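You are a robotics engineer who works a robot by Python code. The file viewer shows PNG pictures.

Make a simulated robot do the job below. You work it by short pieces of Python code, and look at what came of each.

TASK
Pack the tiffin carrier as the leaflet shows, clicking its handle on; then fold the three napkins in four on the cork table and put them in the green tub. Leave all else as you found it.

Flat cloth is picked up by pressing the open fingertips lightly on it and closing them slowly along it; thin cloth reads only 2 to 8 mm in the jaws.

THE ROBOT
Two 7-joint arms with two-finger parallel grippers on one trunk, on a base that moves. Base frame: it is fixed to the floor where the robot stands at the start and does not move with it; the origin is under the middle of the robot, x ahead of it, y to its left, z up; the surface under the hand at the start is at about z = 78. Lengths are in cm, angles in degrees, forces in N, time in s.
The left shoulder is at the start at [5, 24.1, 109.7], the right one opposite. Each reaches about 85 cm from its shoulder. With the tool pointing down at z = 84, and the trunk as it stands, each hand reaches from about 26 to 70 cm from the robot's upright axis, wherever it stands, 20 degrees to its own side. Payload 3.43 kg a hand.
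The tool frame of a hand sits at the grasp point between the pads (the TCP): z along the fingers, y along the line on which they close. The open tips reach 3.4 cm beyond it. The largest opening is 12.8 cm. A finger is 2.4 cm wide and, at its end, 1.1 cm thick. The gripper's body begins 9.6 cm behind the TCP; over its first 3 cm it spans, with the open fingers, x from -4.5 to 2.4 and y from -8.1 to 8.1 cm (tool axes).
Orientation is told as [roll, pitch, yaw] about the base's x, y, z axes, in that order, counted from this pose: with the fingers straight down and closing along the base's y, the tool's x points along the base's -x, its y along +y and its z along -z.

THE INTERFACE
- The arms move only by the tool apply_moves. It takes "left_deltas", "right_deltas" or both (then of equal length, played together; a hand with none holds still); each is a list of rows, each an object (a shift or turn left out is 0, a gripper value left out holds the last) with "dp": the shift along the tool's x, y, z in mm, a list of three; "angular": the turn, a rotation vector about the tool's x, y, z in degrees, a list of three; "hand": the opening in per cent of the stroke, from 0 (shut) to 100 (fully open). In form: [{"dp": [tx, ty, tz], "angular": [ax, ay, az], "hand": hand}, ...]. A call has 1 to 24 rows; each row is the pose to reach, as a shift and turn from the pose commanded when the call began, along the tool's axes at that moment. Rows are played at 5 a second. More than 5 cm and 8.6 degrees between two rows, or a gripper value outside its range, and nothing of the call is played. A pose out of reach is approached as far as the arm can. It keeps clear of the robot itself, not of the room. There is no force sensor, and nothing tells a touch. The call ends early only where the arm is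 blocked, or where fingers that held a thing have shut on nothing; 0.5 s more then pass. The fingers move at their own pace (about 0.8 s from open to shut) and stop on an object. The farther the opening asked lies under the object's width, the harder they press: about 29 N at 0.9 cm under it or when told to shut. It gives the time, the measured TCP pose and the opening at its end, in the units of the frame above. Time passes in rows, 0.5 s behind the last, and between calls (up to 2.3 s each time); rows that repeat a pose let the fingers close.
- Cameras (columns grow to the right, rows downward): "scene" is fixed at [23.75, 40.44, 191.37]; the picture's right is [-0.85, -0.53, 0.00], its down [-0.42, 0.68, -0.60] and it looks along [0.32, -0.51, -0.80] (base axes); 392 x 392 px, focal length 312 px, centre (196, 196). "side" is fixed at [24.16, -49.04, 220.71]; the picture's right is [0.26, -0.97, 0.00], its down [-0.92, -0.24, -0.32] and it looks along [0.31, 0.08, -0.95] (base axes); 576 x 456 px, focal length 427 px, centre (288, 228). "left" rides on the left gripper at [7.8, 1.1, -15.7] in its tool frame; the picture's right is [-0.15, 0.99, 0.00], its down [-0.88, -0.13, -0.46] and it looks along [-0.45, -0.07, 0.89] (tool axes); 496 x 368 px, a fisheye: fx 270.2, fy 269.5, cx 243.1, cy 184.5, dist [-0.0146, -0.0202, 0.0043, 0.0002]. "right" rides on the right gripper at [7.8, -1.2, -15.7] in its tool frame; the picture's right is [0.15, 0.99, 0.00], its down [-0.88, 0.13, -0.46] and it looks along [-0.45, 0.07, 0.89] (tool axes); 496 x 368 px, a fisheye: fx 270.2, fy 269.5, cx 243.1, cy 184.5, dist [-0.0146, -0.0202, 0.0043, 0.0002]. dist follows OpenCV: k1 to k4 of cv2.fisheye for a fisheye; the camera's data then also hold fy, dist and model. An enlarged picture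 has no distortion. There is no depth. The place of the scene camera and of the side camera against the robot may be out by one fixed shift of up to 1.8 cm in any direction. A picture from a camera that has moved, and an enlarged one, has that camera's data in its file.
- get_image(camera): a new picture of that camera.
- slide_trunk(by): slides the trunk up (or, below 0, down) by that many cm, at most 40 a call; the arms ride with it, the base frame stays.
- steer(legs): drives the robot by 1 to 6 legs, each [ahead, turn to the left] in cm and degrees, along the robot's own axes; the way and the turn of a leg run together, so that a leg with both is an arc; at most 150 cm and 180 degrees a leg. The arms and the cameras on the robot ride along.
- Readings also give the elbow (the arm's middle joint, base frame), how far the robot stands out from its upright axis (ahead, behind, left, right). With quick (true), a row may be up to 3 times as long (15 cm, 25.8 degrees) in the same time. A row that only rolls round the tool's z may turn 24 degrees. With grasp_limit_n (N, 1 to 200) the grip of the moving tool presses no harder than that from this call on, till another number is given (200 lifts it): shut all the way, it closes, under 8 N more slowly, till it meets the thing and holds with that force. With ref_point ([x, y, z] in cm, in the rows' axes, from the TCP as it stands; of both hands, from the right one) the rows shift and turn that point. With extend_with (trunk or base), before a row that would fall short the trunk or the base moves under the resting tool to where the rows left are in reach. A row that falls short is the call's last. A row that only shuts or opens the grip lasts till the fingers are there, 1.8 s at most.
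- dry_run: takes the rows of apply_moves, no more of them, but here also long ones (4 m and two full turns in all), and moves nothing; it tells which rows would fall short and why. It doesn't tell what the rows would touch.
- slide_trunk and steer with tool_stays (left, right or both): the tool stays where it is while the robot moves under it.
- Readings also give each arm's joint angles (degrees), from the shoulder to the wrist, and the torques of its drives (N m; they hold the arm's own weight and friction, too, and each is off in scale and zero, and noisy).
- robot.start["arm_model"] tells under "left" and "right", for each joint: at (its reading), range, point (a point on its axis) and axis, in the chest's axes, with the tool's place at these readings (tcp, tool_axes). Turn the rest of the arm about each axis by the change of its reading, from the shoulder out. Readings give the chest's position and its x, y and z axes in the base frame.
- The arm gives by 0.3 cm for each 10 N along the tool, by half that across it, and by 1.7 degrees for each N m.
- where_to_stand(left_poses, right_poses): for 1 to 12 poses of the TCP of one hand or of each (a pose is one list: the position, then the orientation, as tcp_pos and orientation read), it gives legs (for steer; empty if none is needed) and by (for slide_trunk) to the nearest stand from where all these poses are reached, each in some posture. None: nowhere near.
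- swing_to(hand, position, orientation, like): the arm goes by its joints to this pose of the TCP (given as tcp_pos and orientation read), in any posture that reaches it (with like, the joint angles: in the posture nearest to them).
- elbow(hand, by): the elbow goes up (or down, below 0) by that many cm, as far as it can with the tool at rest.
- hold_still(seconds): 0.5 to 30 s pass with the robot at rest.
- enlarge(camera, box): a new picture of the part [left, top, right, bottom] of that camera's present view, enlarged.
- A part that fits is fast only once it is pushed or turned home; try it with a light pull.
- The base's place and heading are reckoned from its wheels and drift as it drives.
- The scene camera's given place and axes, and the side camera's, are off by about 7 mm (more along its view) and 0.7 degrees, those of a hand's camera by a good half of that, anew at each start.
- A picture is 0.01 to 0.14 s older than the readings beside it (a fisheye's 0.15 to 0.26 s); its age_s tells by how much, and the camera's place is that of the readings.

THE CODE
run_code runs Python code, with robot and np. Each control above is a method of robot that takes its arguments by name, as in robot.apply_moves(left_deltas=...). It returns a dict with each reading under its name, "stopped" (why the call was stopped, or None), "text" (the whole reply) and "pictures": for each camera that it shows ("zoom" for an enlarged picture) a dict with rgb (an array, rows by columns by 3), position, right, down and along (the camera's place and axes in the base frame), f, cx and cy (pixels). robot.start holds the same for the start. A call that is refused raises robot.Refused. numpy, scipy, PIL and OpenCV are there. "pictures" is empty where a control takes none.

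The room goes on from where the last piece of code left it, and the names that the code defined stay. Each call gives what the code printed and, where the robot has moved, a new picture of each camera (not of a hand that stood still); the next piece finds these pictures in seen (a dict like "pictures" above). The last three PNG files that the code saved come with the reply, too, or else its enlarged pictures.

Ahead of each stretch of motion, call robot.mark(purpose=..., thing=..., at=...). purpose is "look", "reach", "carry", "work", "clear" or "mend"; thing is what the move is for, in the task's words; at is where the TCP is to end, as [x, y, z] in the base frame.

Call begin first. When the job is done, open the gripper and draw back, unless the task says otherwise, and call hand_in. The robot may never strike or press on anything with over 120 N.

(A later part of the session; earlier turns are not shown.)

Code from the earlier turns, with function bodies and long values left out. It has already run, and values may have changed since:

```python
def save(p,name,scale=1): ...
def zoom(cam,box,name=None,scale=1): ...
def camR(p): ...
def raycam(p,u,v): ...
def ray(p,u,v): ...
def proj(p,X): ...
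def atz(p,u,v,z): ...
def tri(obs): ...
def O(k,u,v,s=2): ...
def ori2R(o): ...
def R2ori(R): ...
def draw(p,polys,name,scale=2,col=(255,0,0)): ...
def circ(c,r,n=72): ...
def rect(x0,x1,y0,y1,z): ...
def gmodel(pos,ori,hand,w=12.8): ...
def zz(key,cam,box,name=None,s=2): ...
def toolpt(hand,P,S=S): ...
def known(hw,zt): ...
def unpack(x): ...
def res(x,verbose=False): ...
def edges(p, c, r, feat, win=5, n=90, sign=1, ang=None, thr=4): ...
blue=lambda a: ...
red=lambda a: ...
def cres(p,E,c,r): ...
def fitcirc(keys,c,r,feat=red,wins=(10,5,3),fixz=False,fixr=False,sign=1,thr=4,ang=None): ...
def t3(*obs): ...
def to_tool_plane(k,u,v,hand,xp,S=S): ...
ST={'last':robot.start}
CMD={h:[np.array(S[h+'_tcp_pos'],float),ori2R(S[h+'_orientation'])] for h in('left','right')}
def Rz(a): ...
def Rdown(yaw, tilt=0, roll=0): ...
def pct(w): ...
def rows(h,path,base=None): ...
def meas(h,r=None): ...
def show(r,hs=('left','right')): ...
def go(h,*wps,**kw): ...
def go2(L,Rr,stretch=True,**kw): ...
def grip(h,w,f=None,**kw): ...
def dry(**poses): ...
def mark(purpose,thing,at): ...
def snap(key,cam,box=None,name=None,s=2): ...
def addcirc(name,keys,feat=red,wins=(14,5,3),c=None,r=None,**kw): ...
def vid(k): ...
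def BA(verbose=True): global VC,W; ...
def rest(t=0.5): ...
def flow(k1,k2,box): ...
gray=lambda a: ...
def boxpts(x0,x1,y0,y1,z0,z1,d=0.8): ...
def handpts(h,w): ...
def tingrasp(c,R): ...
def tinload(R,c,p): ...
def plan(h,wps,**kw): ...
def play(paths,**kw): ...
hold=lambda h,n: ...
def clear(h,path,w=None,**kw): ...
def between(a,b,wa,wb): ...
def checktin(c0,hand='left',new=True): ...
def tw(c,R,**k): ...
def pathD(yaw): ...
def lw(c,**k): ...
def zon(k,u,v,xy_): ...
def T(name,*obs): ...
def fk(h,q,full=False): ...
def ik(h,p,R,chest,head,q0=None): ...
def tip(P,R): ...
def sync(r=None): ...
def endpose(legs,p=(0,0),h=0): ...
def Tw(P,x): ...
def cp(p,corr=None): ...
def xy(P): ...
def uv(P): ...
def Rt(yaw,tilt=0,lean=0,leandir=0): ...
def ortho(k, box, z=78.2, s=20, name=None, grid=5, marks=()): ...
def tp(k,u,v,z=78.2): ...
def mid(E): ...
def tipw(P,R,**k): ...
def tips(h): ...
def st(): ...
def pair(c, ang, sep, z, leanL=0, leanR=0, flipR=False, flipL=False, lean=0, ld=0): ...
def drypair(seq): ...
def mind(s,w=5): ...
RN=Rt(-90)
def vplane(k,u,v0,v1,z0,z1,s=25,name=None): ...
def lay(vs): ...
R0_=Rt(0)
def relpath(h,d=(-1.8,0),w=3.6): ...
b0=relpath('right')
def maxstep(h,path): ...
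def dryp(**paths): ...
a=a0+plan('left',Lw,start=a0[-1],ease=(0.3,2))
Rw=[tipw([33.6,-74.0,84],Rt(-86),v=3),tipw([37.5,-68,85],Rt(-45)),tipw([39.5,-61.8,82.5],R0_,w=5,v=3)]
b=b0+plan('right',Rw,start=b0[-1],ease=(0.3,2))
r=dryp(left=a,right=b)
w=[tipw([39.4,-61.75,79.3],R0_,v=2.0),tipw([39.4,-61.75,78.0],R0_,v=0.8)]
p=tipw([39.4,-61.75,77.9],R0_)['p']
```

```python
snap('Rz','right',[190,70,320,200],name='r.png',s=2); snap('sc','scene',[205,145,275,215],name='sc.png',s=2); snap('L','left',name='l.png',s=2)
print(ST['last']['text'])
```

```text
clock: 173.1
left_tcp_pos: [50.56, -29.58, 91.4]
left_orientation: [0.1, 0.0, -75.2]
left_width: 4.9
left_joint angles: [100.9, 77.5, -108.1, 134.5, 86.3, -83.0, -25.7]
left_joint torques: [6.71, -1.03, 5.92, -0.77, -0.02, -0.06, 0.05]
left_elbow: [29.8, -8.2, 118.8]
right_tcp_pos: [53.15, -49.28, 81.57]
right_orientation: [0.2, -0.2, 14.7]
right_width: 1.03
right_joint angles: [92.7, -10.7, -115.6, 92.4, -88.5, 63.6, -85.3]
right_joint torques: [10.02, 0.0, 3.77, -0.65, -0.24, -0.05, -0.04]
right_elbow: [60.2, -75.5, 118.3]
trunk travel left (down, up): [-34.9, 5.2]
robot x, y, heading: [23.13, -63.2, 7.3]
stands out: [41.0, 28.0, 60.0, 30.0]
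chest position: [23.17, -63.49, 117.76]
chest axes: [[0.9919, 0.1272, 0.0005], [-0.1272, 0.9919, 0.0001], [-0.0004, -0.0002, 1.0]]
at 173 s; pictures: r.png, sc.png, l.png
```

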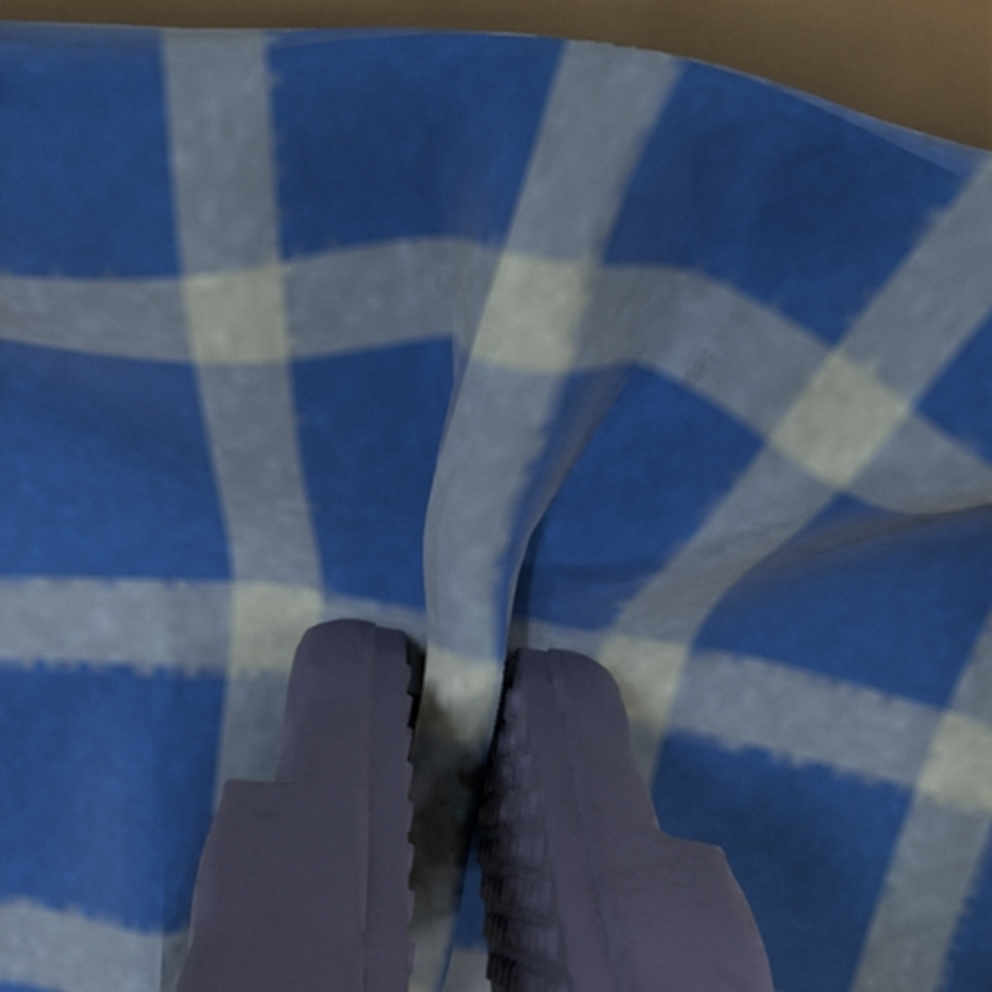

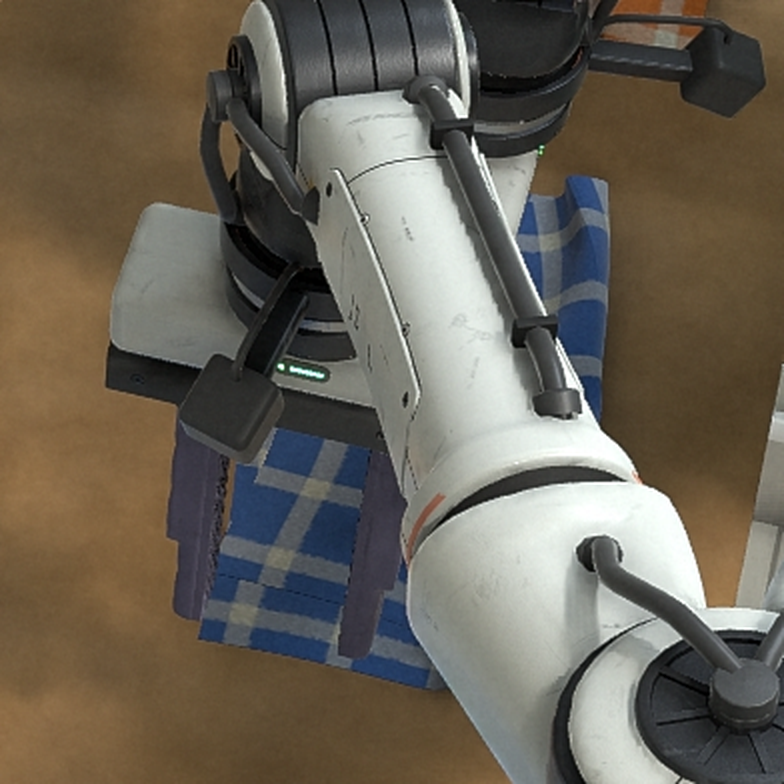

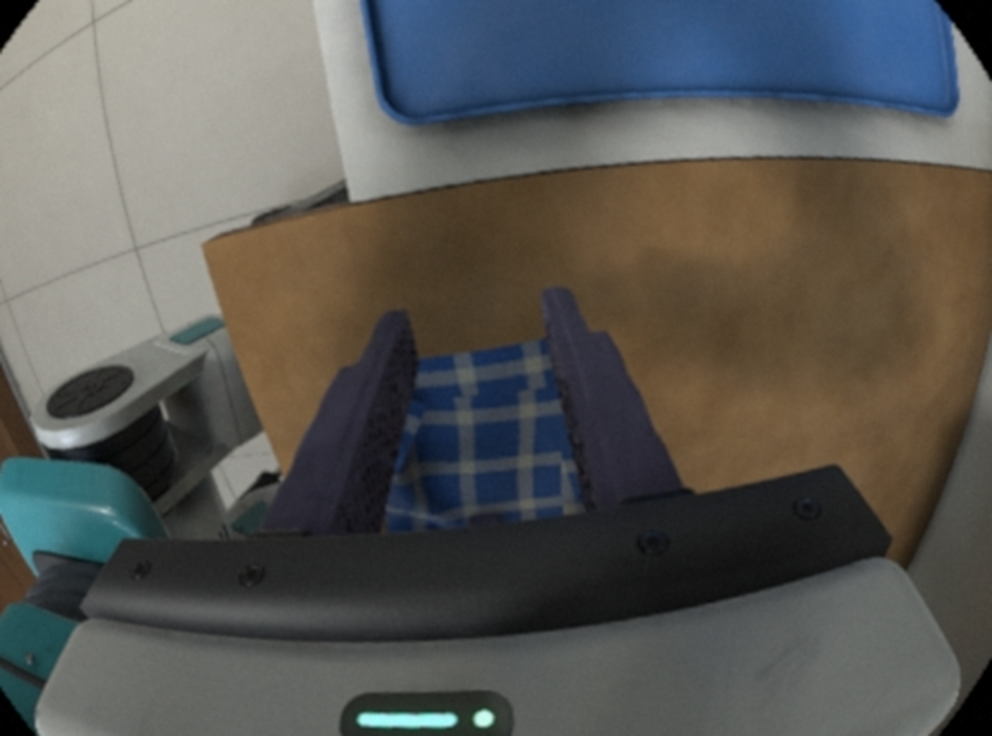

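```python
p=tipw([39.4,-61.75,78.0],R0_)['p']
mark('mend','blue napkin',p)
play({'right':[(p,R0_,pct(w)) for w in (1.8,2.6,3.4,4.2,5.0,5.2)]},quiet=True,grasp_limit_n=30); rest(); st()
snap('R','right',name='r.png',s=2); ortho('R',(26,54,-82,-42),s=24,name='o2.png')
for h in('left','right'): print(h,[j['range'] for j in robot.start['arm_model'][h]['joints']] if 'joints' in robot.start['arm_model'][h] else robot.start['arm_model'][h])
```

```text
left tip [ 42.01 -41.99  87.99] err [ 0.    0.01 -0.01] w 4.9 elb [ 27. -16. 119.] q [ 101   78 -108  134   86  -83  -26] tq [6.69, -0.84, 5.9, -0.64]
right tip [ 39.46 -61.63  78.17] err [0.02 0.12 0.17] w 5.24 elb [ 40. -89. 118.] q [  93  -11 -116   92  -88   64  -85] tq [10.49, -0.08, 4.69, -0.4]
t 176.8 chest [  6.84 -67.74 117.76]
left {'at': [125.48, 45.48, -101.67, 103.05, 117.08, -98.24, 56.8], 'range': [[-66.0, 170.0], [-23.0, 147.0], [-147.0, 147.0], [2.0, 144.0], [-164.0, 164.0], [-115.0, 115.0], [-172.0, 172.0]], 'point': [[5.0, 17.68, 0.0], [5.0, 24.12, 0.0], [10.31, 30.75, 3.79], [24.07, 44.84, 13.1], [30.67, 37.96, 15.37], [41.67, 21.02, 18.28], [41.67, 21.03, 12.78]], 'axis': [[0.0, -1.0, 0.0], [-0.5805, 0.0, 0.8143], [-0.571, -0.713, -0.407], [0.451, 0.1418, -0.8812], [-0.5393, 0.8299, -0.1425], [-0.8385, -0.5449, -0.0003], [0.0002, -0.0008, 1.0]], 'slides': [False, False, False, False, False, False, False], 'tcp': [41.67, 21.04, -5.32], 'tool_axes': [[-1.0, 0.0031, 0.0002], [0.0031, 1.0, 0.0008], [-0.0002, 0.0008, -1.0]]}
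right {'at': [94.79, 29.13, -79.32, 68.61, -90.82, 103.58, -140.19], 'range': [[-66.0, 170.0], [-23.0, 147.0], [-147.0, 147.0], [2.0, 144.0], [-164.0, 164.0], [-115.0, 115.0], [-172.0, 172.0]], 'point': [[5.0, -17.67, 0.0], [5.0, -24.11, 0.0], [13.1, -28.64, 0.68], [32.91, -37.49, 2.71], [41.36, -33.05, 4.94], [56.6, -20.37, 9.75], [56.6, -20.36, 4.25]], 'axis': [[0.0, -1.0, 0.0], [0.0835, 0.0, -0.9965], [0.8705, -0.4868, 0.0729], [-0.1719, -0.1619, 0.9717], [0.7469, 0.6217, 0.2357], [-0.6398, 0.7686, 0.0002], [0.0006, 0.0007, -1.0]], 'slides': [False, False, False, False, False, False, False], 'tcp': [56.62, -20.35, -13.85], 'tool_axes': [[-1.0, 0.0007, -0.0006], [0.0007, 1.0, 0.0007], [0.0006, 0.0007, -1.0]]}
at 177 s; pictures: scene, right, side, r.png, o2.png
```

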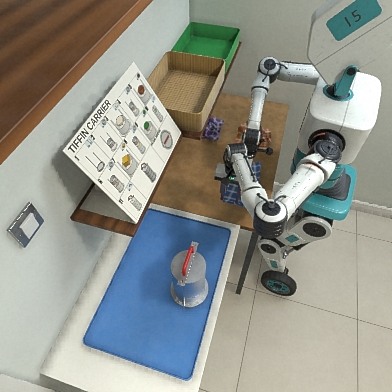

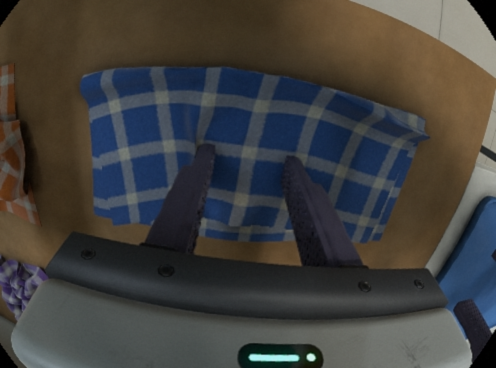

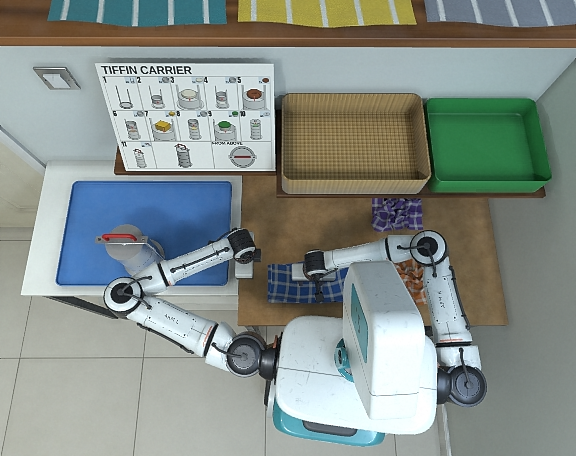

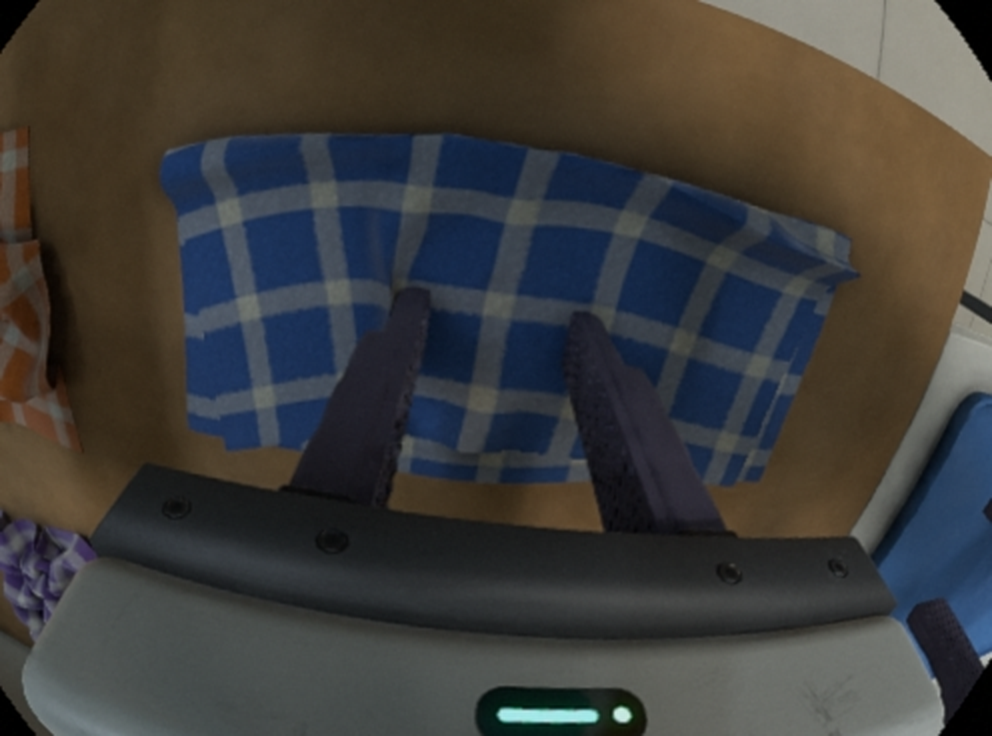

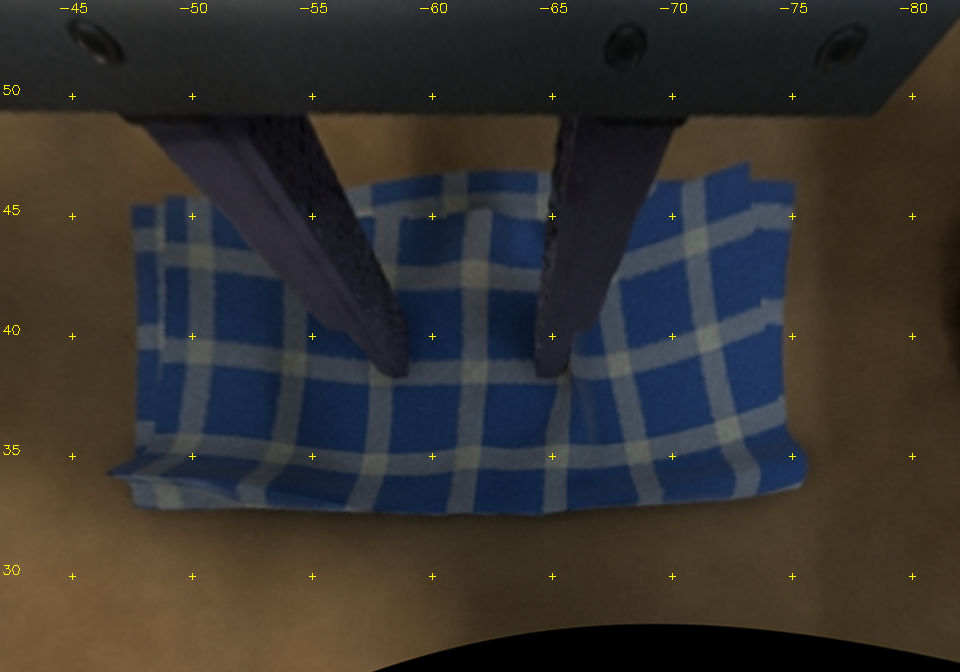

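```python
for ln in(0,10,20):
  for v in(-53,-50):
    R=Rt(0,0,ln,-90)
    seq=[(tipw([39.6,-72,78],R0_)['p'],R0_),(tipw([39.6,-62,87],R0_)['p'],R0_),(tipw([39.6,v,79.5],R)['p'],R)]
    print(ln,v,end=' '); dry(right=seq)
```

```text
0 -53 right hand would fall short: row 3 (row 3: the arm would meet the robot's body; short by 2.8 cm and 0.0 degrees; no clear posture reaches the last pose from here; it does with the tool turned by [8.0, 13.0, 0.0] degrees about the base axes; with extend_with the robot looks for a place from which the rows are in reach)
0 -50 right hand would fall short: row 3 (row 3: the arm would meet the robot's body; short by 5.9 cm and 0.0 degrees; no clear posture reaches the last pose from here; it does with the tool turned by [14.0, 4.0, 0.0] degrees about the base axes; with extend_with the robot looks for a place from which the rows are in reach)
10 -53 right hand would fall short: row 3 (row 3: the arm would meet the robot's body; short by 6.0 cm and 5.0 degrees; no clear posture reaches the last pose from here; it does with the tool turned by [29.0, 8.0, 0.0] degrees about the base axes; with extend_with the robot looks for a place from which the rows are in reach)
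10 -50 right hand would fall short: row 3 (row 3: the arm would meet the robot's body; short by 8.6 cm and 6.0 degrees; no clear posture reaches the last pose from here; it does with the tool turned by [29.0, 8.0, 0.0] degrees about the base axes; with extend_with the robot looks for a place from which the rows are in reach)
20 -53 right hand would fall short: row 3 (row 3: the arm would meet the robot's body; short by 9.3 cm and 14.0 degrees; no clear posture reaches the last pose from here; it does with the tool turned by [29.0, 8.0, 0.0] degrees about the base axes; with extend_with the robot looks for a place from which the rows are in reach)
20 -50 right hand would fall short: row 3 (row 3: the arm would meet the robot's body; short by 11.4 cm and 15.0 degrees; no clear posture reaches the last pose from here; with extend_with the robot looks for a place from which the rows are in reach)
at 177 s; pictures: scene, side
```

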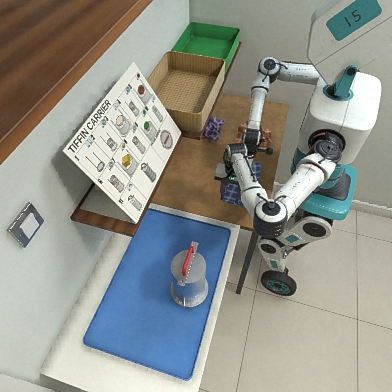

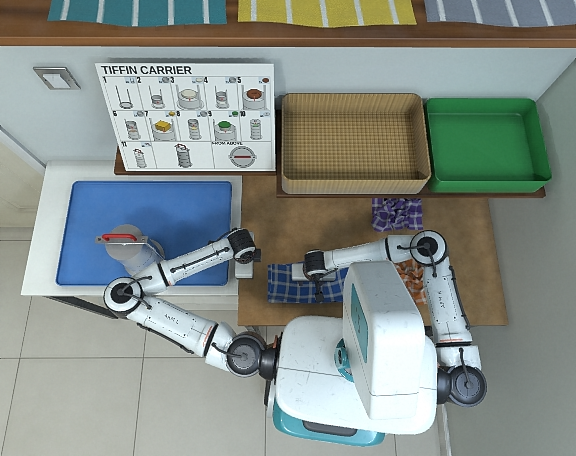

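```python
Rl=Rt(0,0,17,90)
seq=[(tipw([39.6,-72,78],R0_)['p'],R0_),(tipw([39.6,-62,87],R0_)['p'],R0_),(tipw([39.6,-51,79.5],Rt(0,0,13,90))['p'],Rt(0,0,13,90)),(tipw([39.6,-49.3,79.5],Rl)['p'],Rl),(tipw([39.6,-50.3,83.5],Rl)['p'],Rl)]
dry(right=seq); between([CMD['left']+[0]],[(p,R,0) for p,R in seq],5,5)
w=[tipw([39.5,-62.5,81.2],R0_,v=2.5),tipw([40,-71,82],R0_),tipw([40,-72.8,81],R0_)]
mark('reach','blue napkin',w[-1]['p'])
go('right',*w,quiet=True); rest(); st()
snap('R','right',name='r.png',s=2); ortho('R',(26,54,-87,-47),s=24,name='o2.png');
```

```text
every row is in reach
hands [20.  9.  4.  3.  3.]
left tip [ 42.03 -41.98  87.98] err [ 0.02  0.02 -0.02] w 4.9 elb [ 27. -16. 119.] q [ 101   78 -108  134   86  -83  -26] tq [6.81, -1.03, 5.83, -0.7]
right tip [ 40.05 -72.75  81.  ] err [0.03 0.05 0.  ] w 5.28 elb [ 39. -99. 122.] q [ 100    9 -118  110  -90   62  -88] tq [12.04, -0.6, 5.92, -0.68]
t 178.9 chest [  6.87 -67.74 117.76]
at 179 s; pictures: scene, right, side, r.png, o2.png
```

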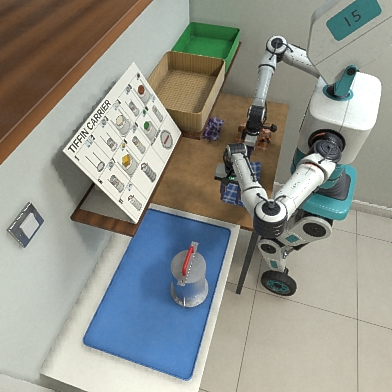

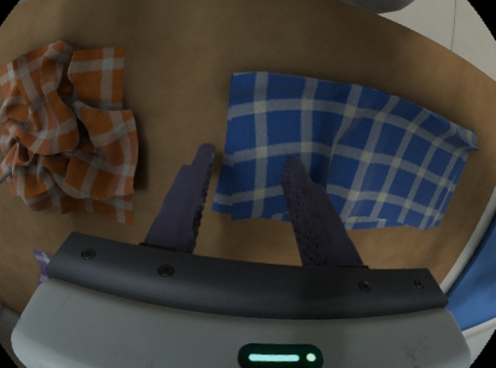

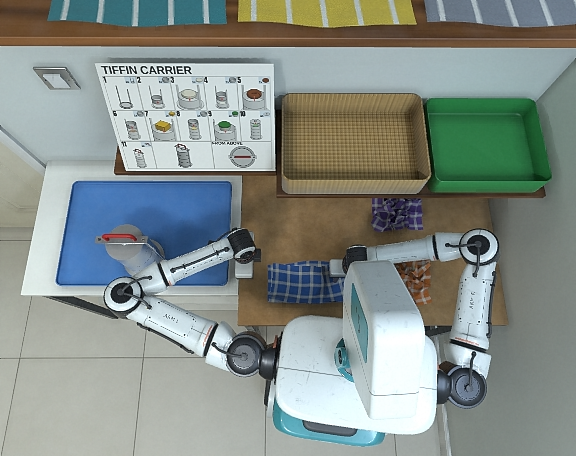

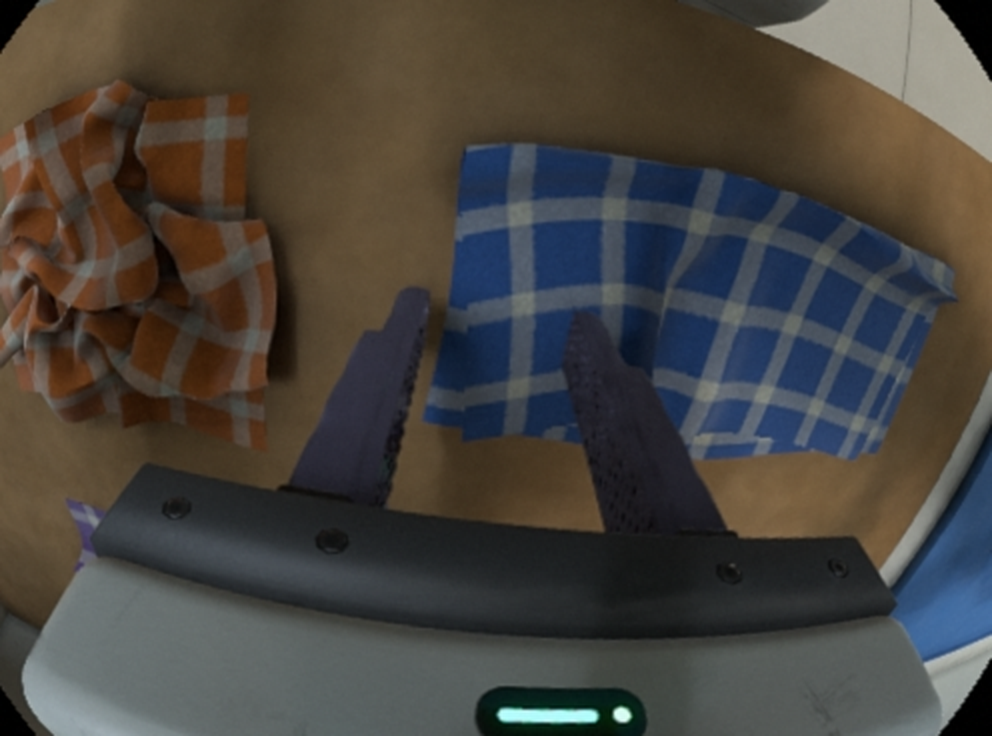

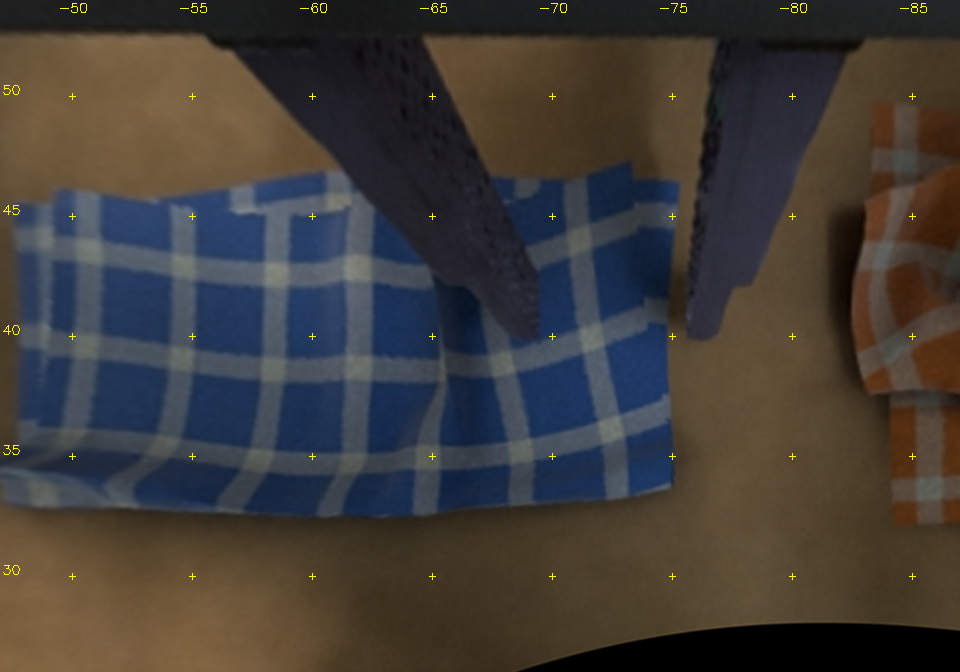

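```python
def closing(h,P0,P1,R,w0,step=0.55):
    ws=list(np.arange(w0-step,1.25,-step)); ws+= [0,0]; n=len(ws); P0=np.array(P0,float);P1=np.array(P1,float)
    return [(tipw(P0+(P1-P0)*(w0-w)/w0,R)['p'],R,pct(w)) for w in ws]
P0=[40.0,-72.65,78.0];P1=[40.0,-72.15,78.0]
a=plan('right',[tipw([40,-72.65,79.0],R0_,v=1.5),tipw(P0,R0_,v=0.8)])
c=closing('right',P0,P1,R0_,5.2)
mark('work','blue napkin',c[-1][0])
play({'right':a+[a[-1]]+c},quiet=True,grasp_limit_n=15); rest(); st()
snap('R','right',name='r.png',s=2); ortho('R',(26,54,-87,-47),s=24,name='o2.png'); snap('Rz','right',[190,70,320,200],name='z.png',s=2);
```

```text
left tip [ 42.01 -41.99  87.99] err [ 0.    0.01 -0.01] w 4.9 elb [ 27. -16. 119.] q [ 101   78 -108  134   86  -83  -26] tq [6.97, -0.64, 5.92, -0.54]
right tip [ 40.06 -72.14  78.17] err [0.06 0.03 0.17] w 0.3 elb [ 39. -98. 120.] q [  96    7 -120  107  -93   60  -88] tq [10.81, -0.57, 4.52, -0.55]
t 184.6 chest [  6.84 -67.74 117.76]
at 185 s; pictures: scene, right, side, r.png, o2.png, z.png
```

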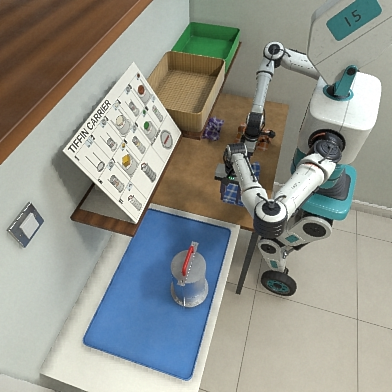

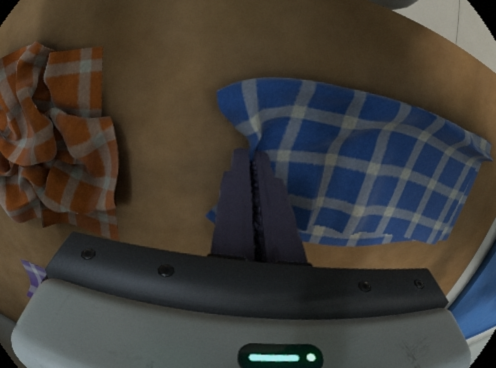

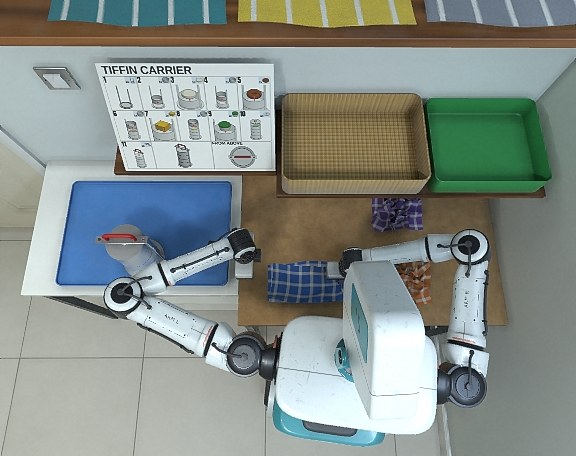

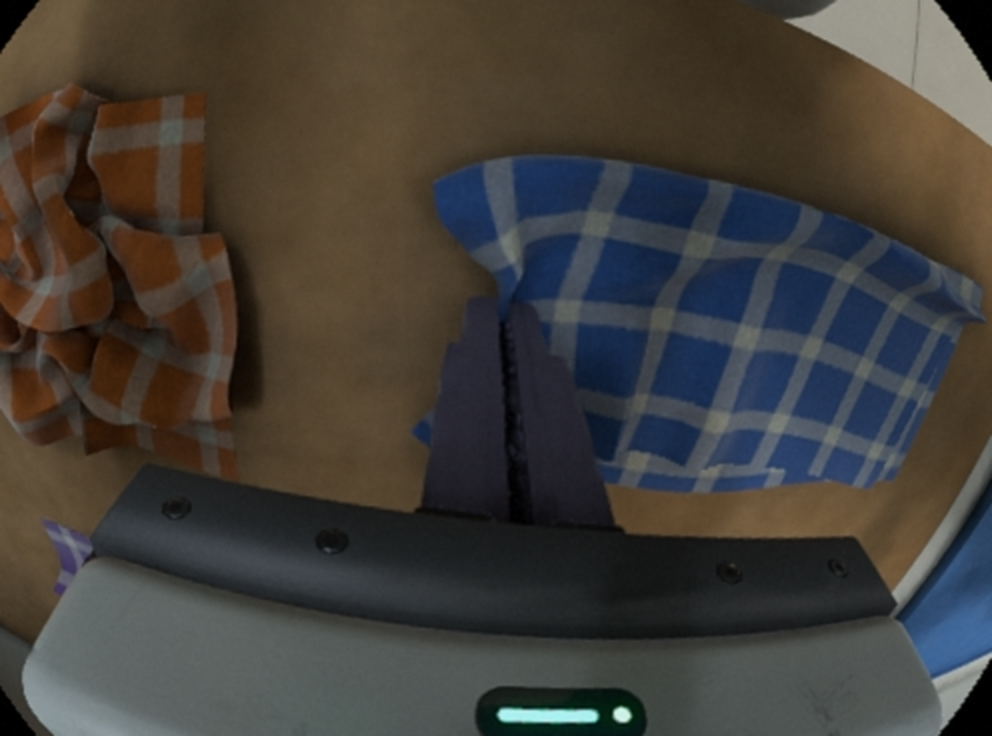

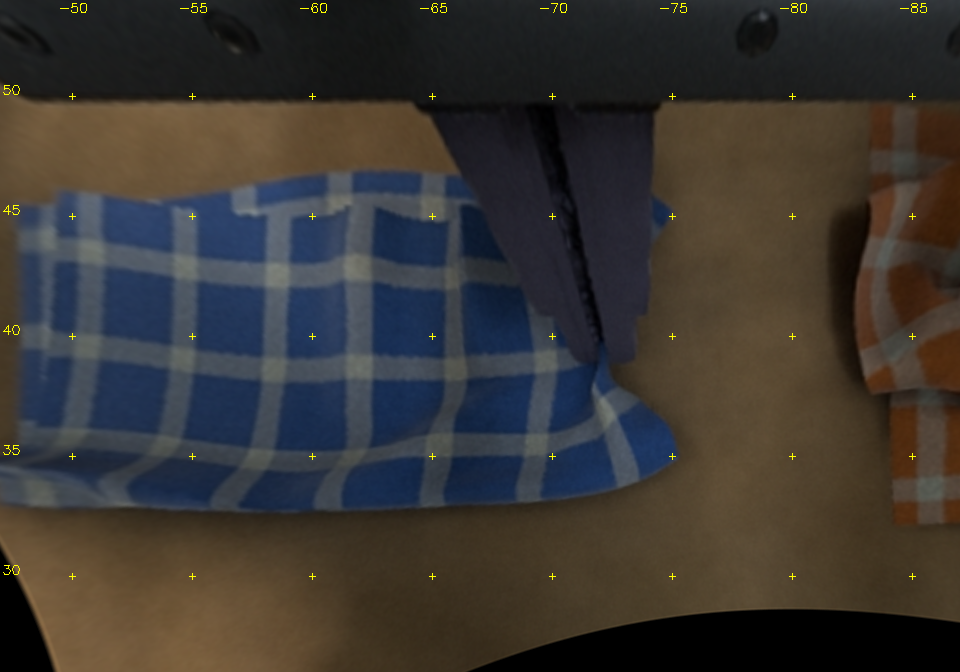

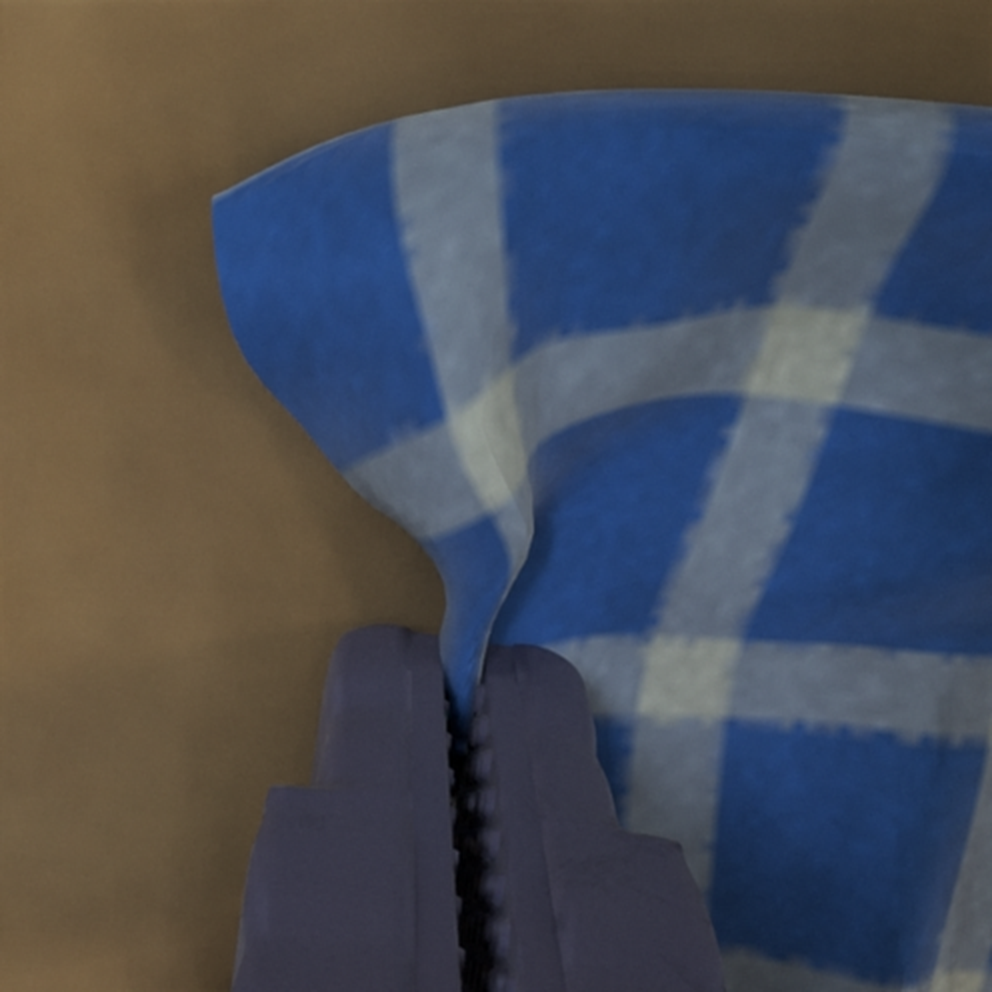

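```python
Rw=[tipw([40,-70.3,82],R0_,v=2),tipw([39.8,-62.5,87.0],R0_,v=2.2)]
Lw=[tipw([42,-38.5,88],RN)]
mark('work','blue napkin',tipw([39.6,-51,79.5],Rt(0,0,13,90))['p'])
go2(Lw,Rw,quiet=True); rest(); st()
snap('R','right',name='r.png',s=2); snap('L','left',name='l.png',s=2); snap('sd','side',[255,235,365,322],name='sd.png',s=2);
```

```text
left tip [ 42.02 -38.49  87.99] err [ 0.02  0.01 -0.01] w 4.9 elb [ 24. -15. 118.] q [ 101   84 -107  133   86  -84  -34] tq [5.97, -1.36, 5.79, -0.53]
right tip [ 39.78 -62.5   87.01] err [-0.02 -0.01  0.01] w 0.3 elb [ 39. -91. 124.] q [ 102   -6 -107   98  -79   70  -87] tq [11.37, 1.8, 5.76, -1.38]
t 187.2 chest [  6.87 -67.74 117.71]
at 187 s; pictures: scene, right, left, side, r.png, l.png, sd.png
```

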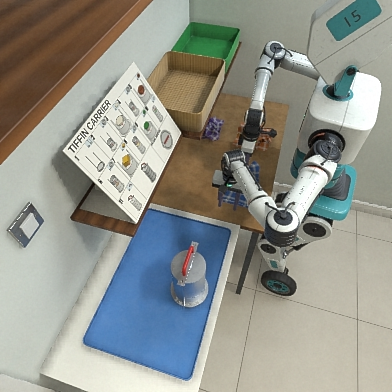

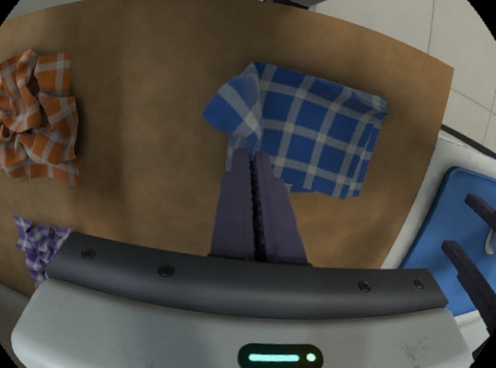

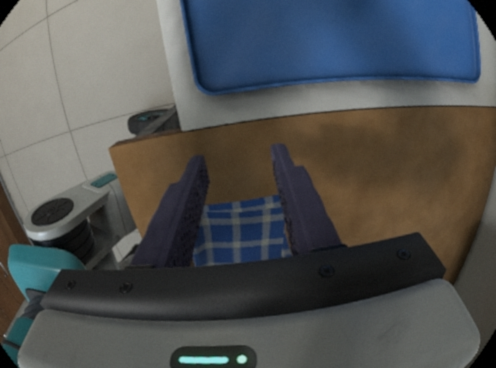

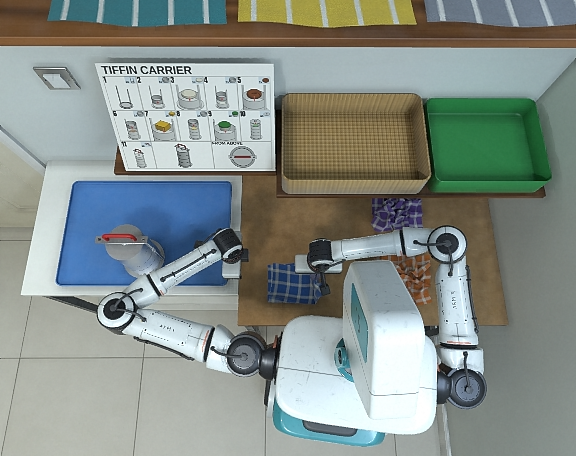

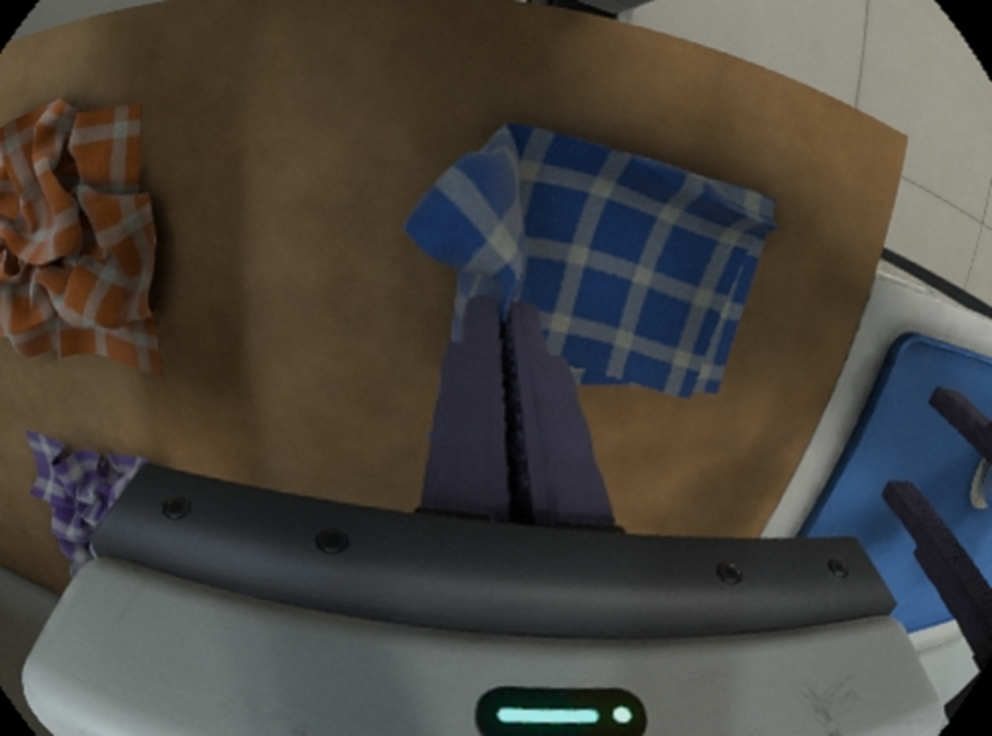

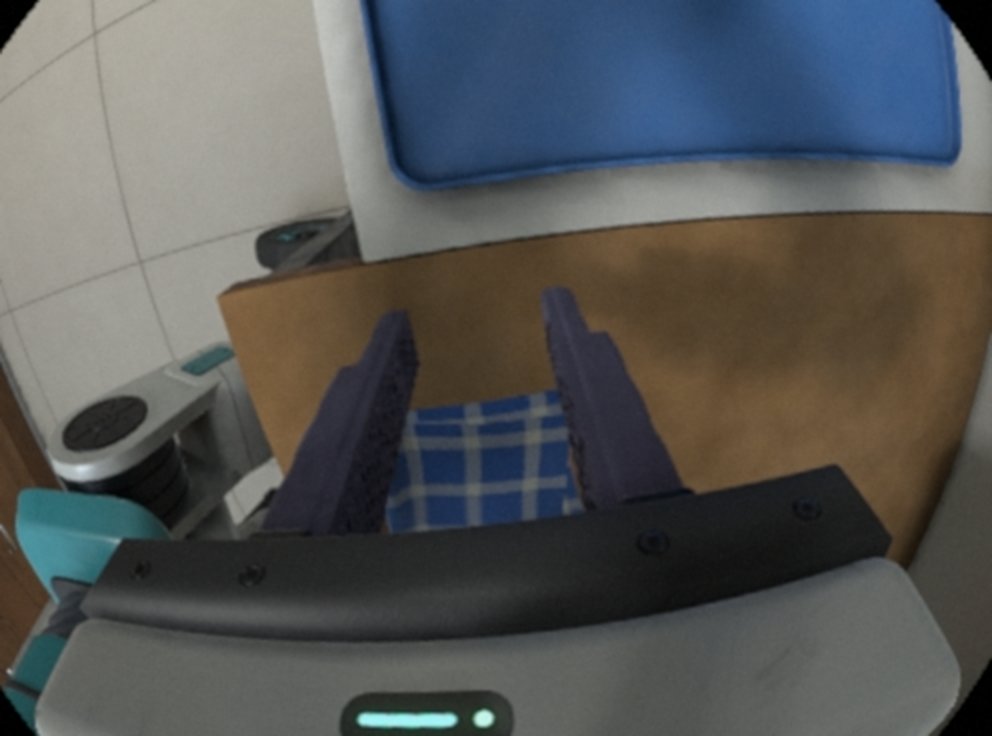

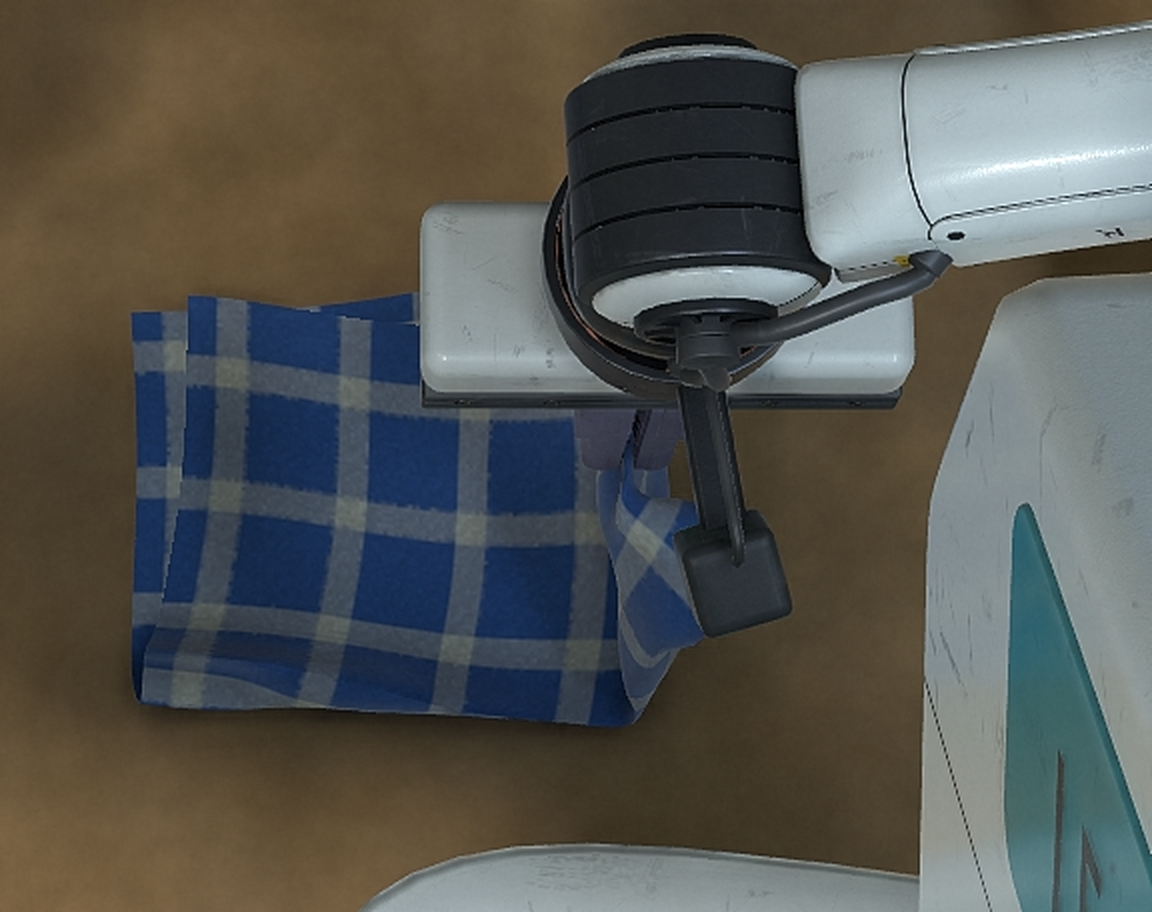

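```python
o=t3(('R',408,228),('sd',712,600)); print(uv(o[0]),o[1])
snap('Rz','right',[180,50,330,210],name='z.png',s=2); snap('sc','scene',[205,145,275,215],name='sc.png',s=2)
for ln in(10,20,30,45):
  for v in(-60,-64,-68,-72):
    R=Rt(0,0,ln,-90)
    r=robot.dry_run(right_deltas=rows('right',[(tipw([39.6,v,80],R)['p'],R,0)])); print(ln,v,r['text'][:60])
```

```text
[ 26.85 -61.39 129.02] [0.14 0.14]
10 -60 every row is in reach
10 -64 every row is in reach
10 -68 every row is in reach
10 -72 every row is in reach
20 -60 right hand would fall short: row 1 (row 1: the arm would mee
20 -64 right hand would fall short: row 1 (row 1: the arm would mee
20 -68 every row is in reach
20 -72 every row is in reach
30 -60 right hand would fall short: row 1 (row 1: the arm would mee
30 -64 right hand would fall short: row 1 (row 1: the arm would mee
30 -68 right hand would fall short: row 1 (row 1: the arm would mee
30 -72 every row is in reach
45 -60 right hand would fall short: row 1 (row 1: the arm would mee
45 -64 right hand would fall short: row 1 (row 1: the arm would mee
45 -68 right hand would fall short: row 1 (row 1: the arm would mee
45 -72 right hand would fall short: row 1 (row 1: the arm would mee
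at 187 s; pictures: scene, side, z.png, sc.png
```

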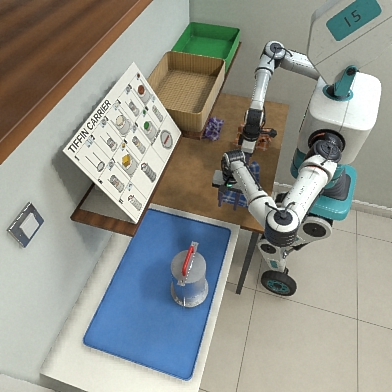

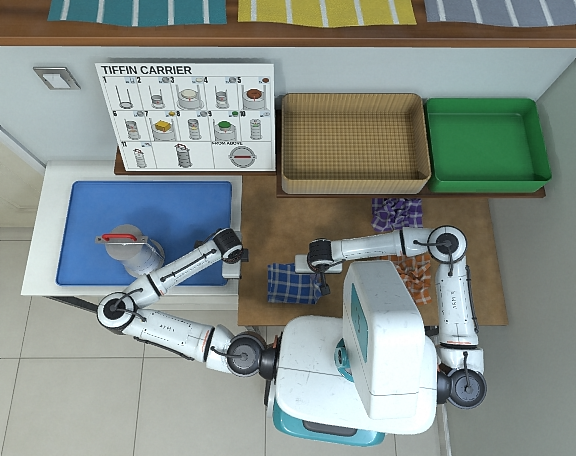

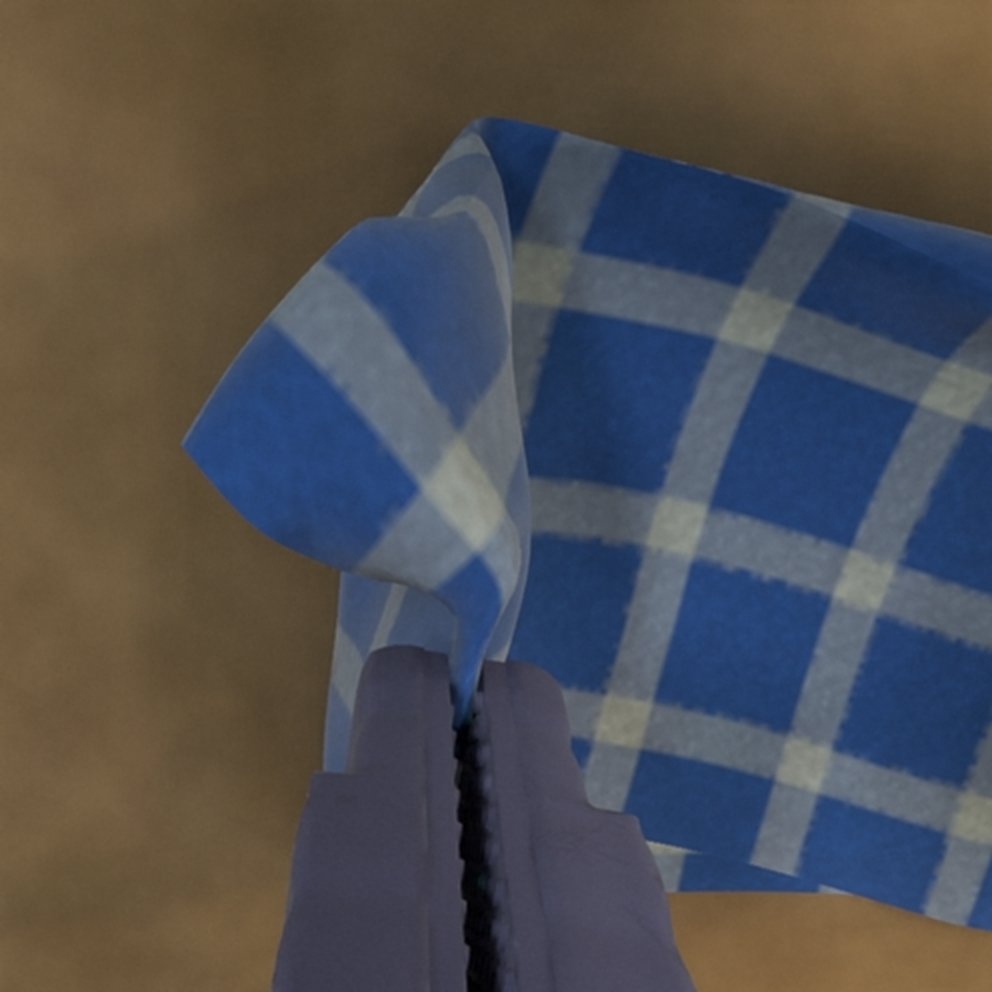

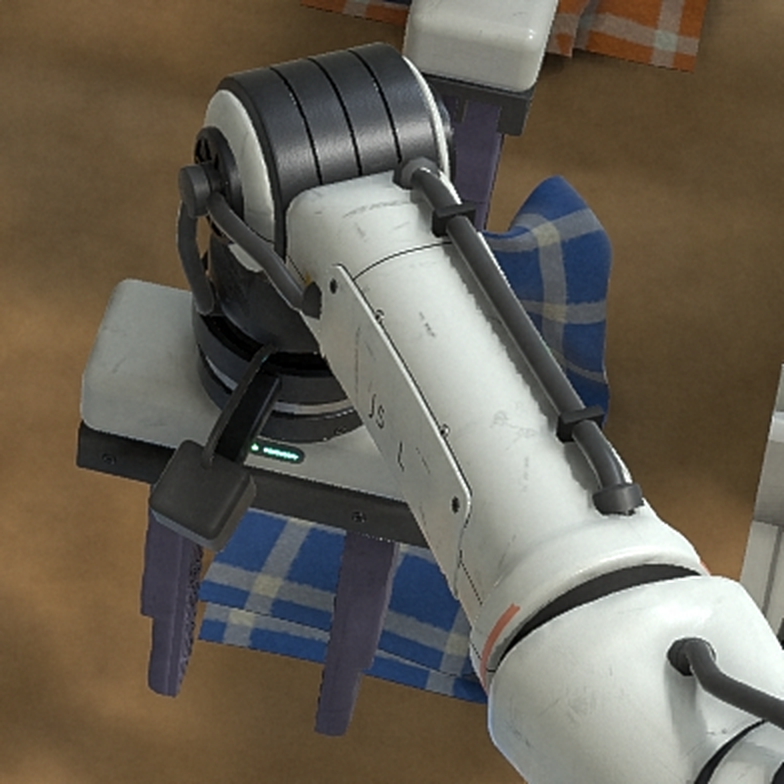

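```python
Rw=[tipw([39.6,-55.5,84.0],Rt(0,0,4,90),v=2.2),tipw([39.5,-51.0,80.2],Rt(0,0,13,90),v=2)]
b=plan('right',Rw); r=dryp(right=b)
if 'every' in r['text']:
    mark('work','blue napkin',b[-1][0]); play({'right':b},quiet=True); rest(); st()
    snap('R','right',name='r.png',s=2); ortho('R',(26,54,-75,-40),s=24,name='o2.png'); snap('sd','side',[255,235,365,322],name='sd.png',s=2)
```

```text
every row is in reach
left tip [ 42.01 -38.49  87.98] err [ 0.01  0.01 -0.02] w 4.9 elb [ 24. -15. 118.] q [ 101   84 -108  133   86  -84  -34] tq [5.9, -0.88, 5.86, -0.45]
right tip [ 39.56 -50.99  80.21] err [0.06 0.02 0.01] w 0.3 elb [ 39. -85. 117.] q [  90  -17 -111   83  -88   56  -87] tq [12.04, -0.85, 5.8, -0.49]
t 189.7 chest [  6.87 -67.74 117.71]
at 190 s; pictures: scene, right, side, r.png, o2.png, sd.png
```

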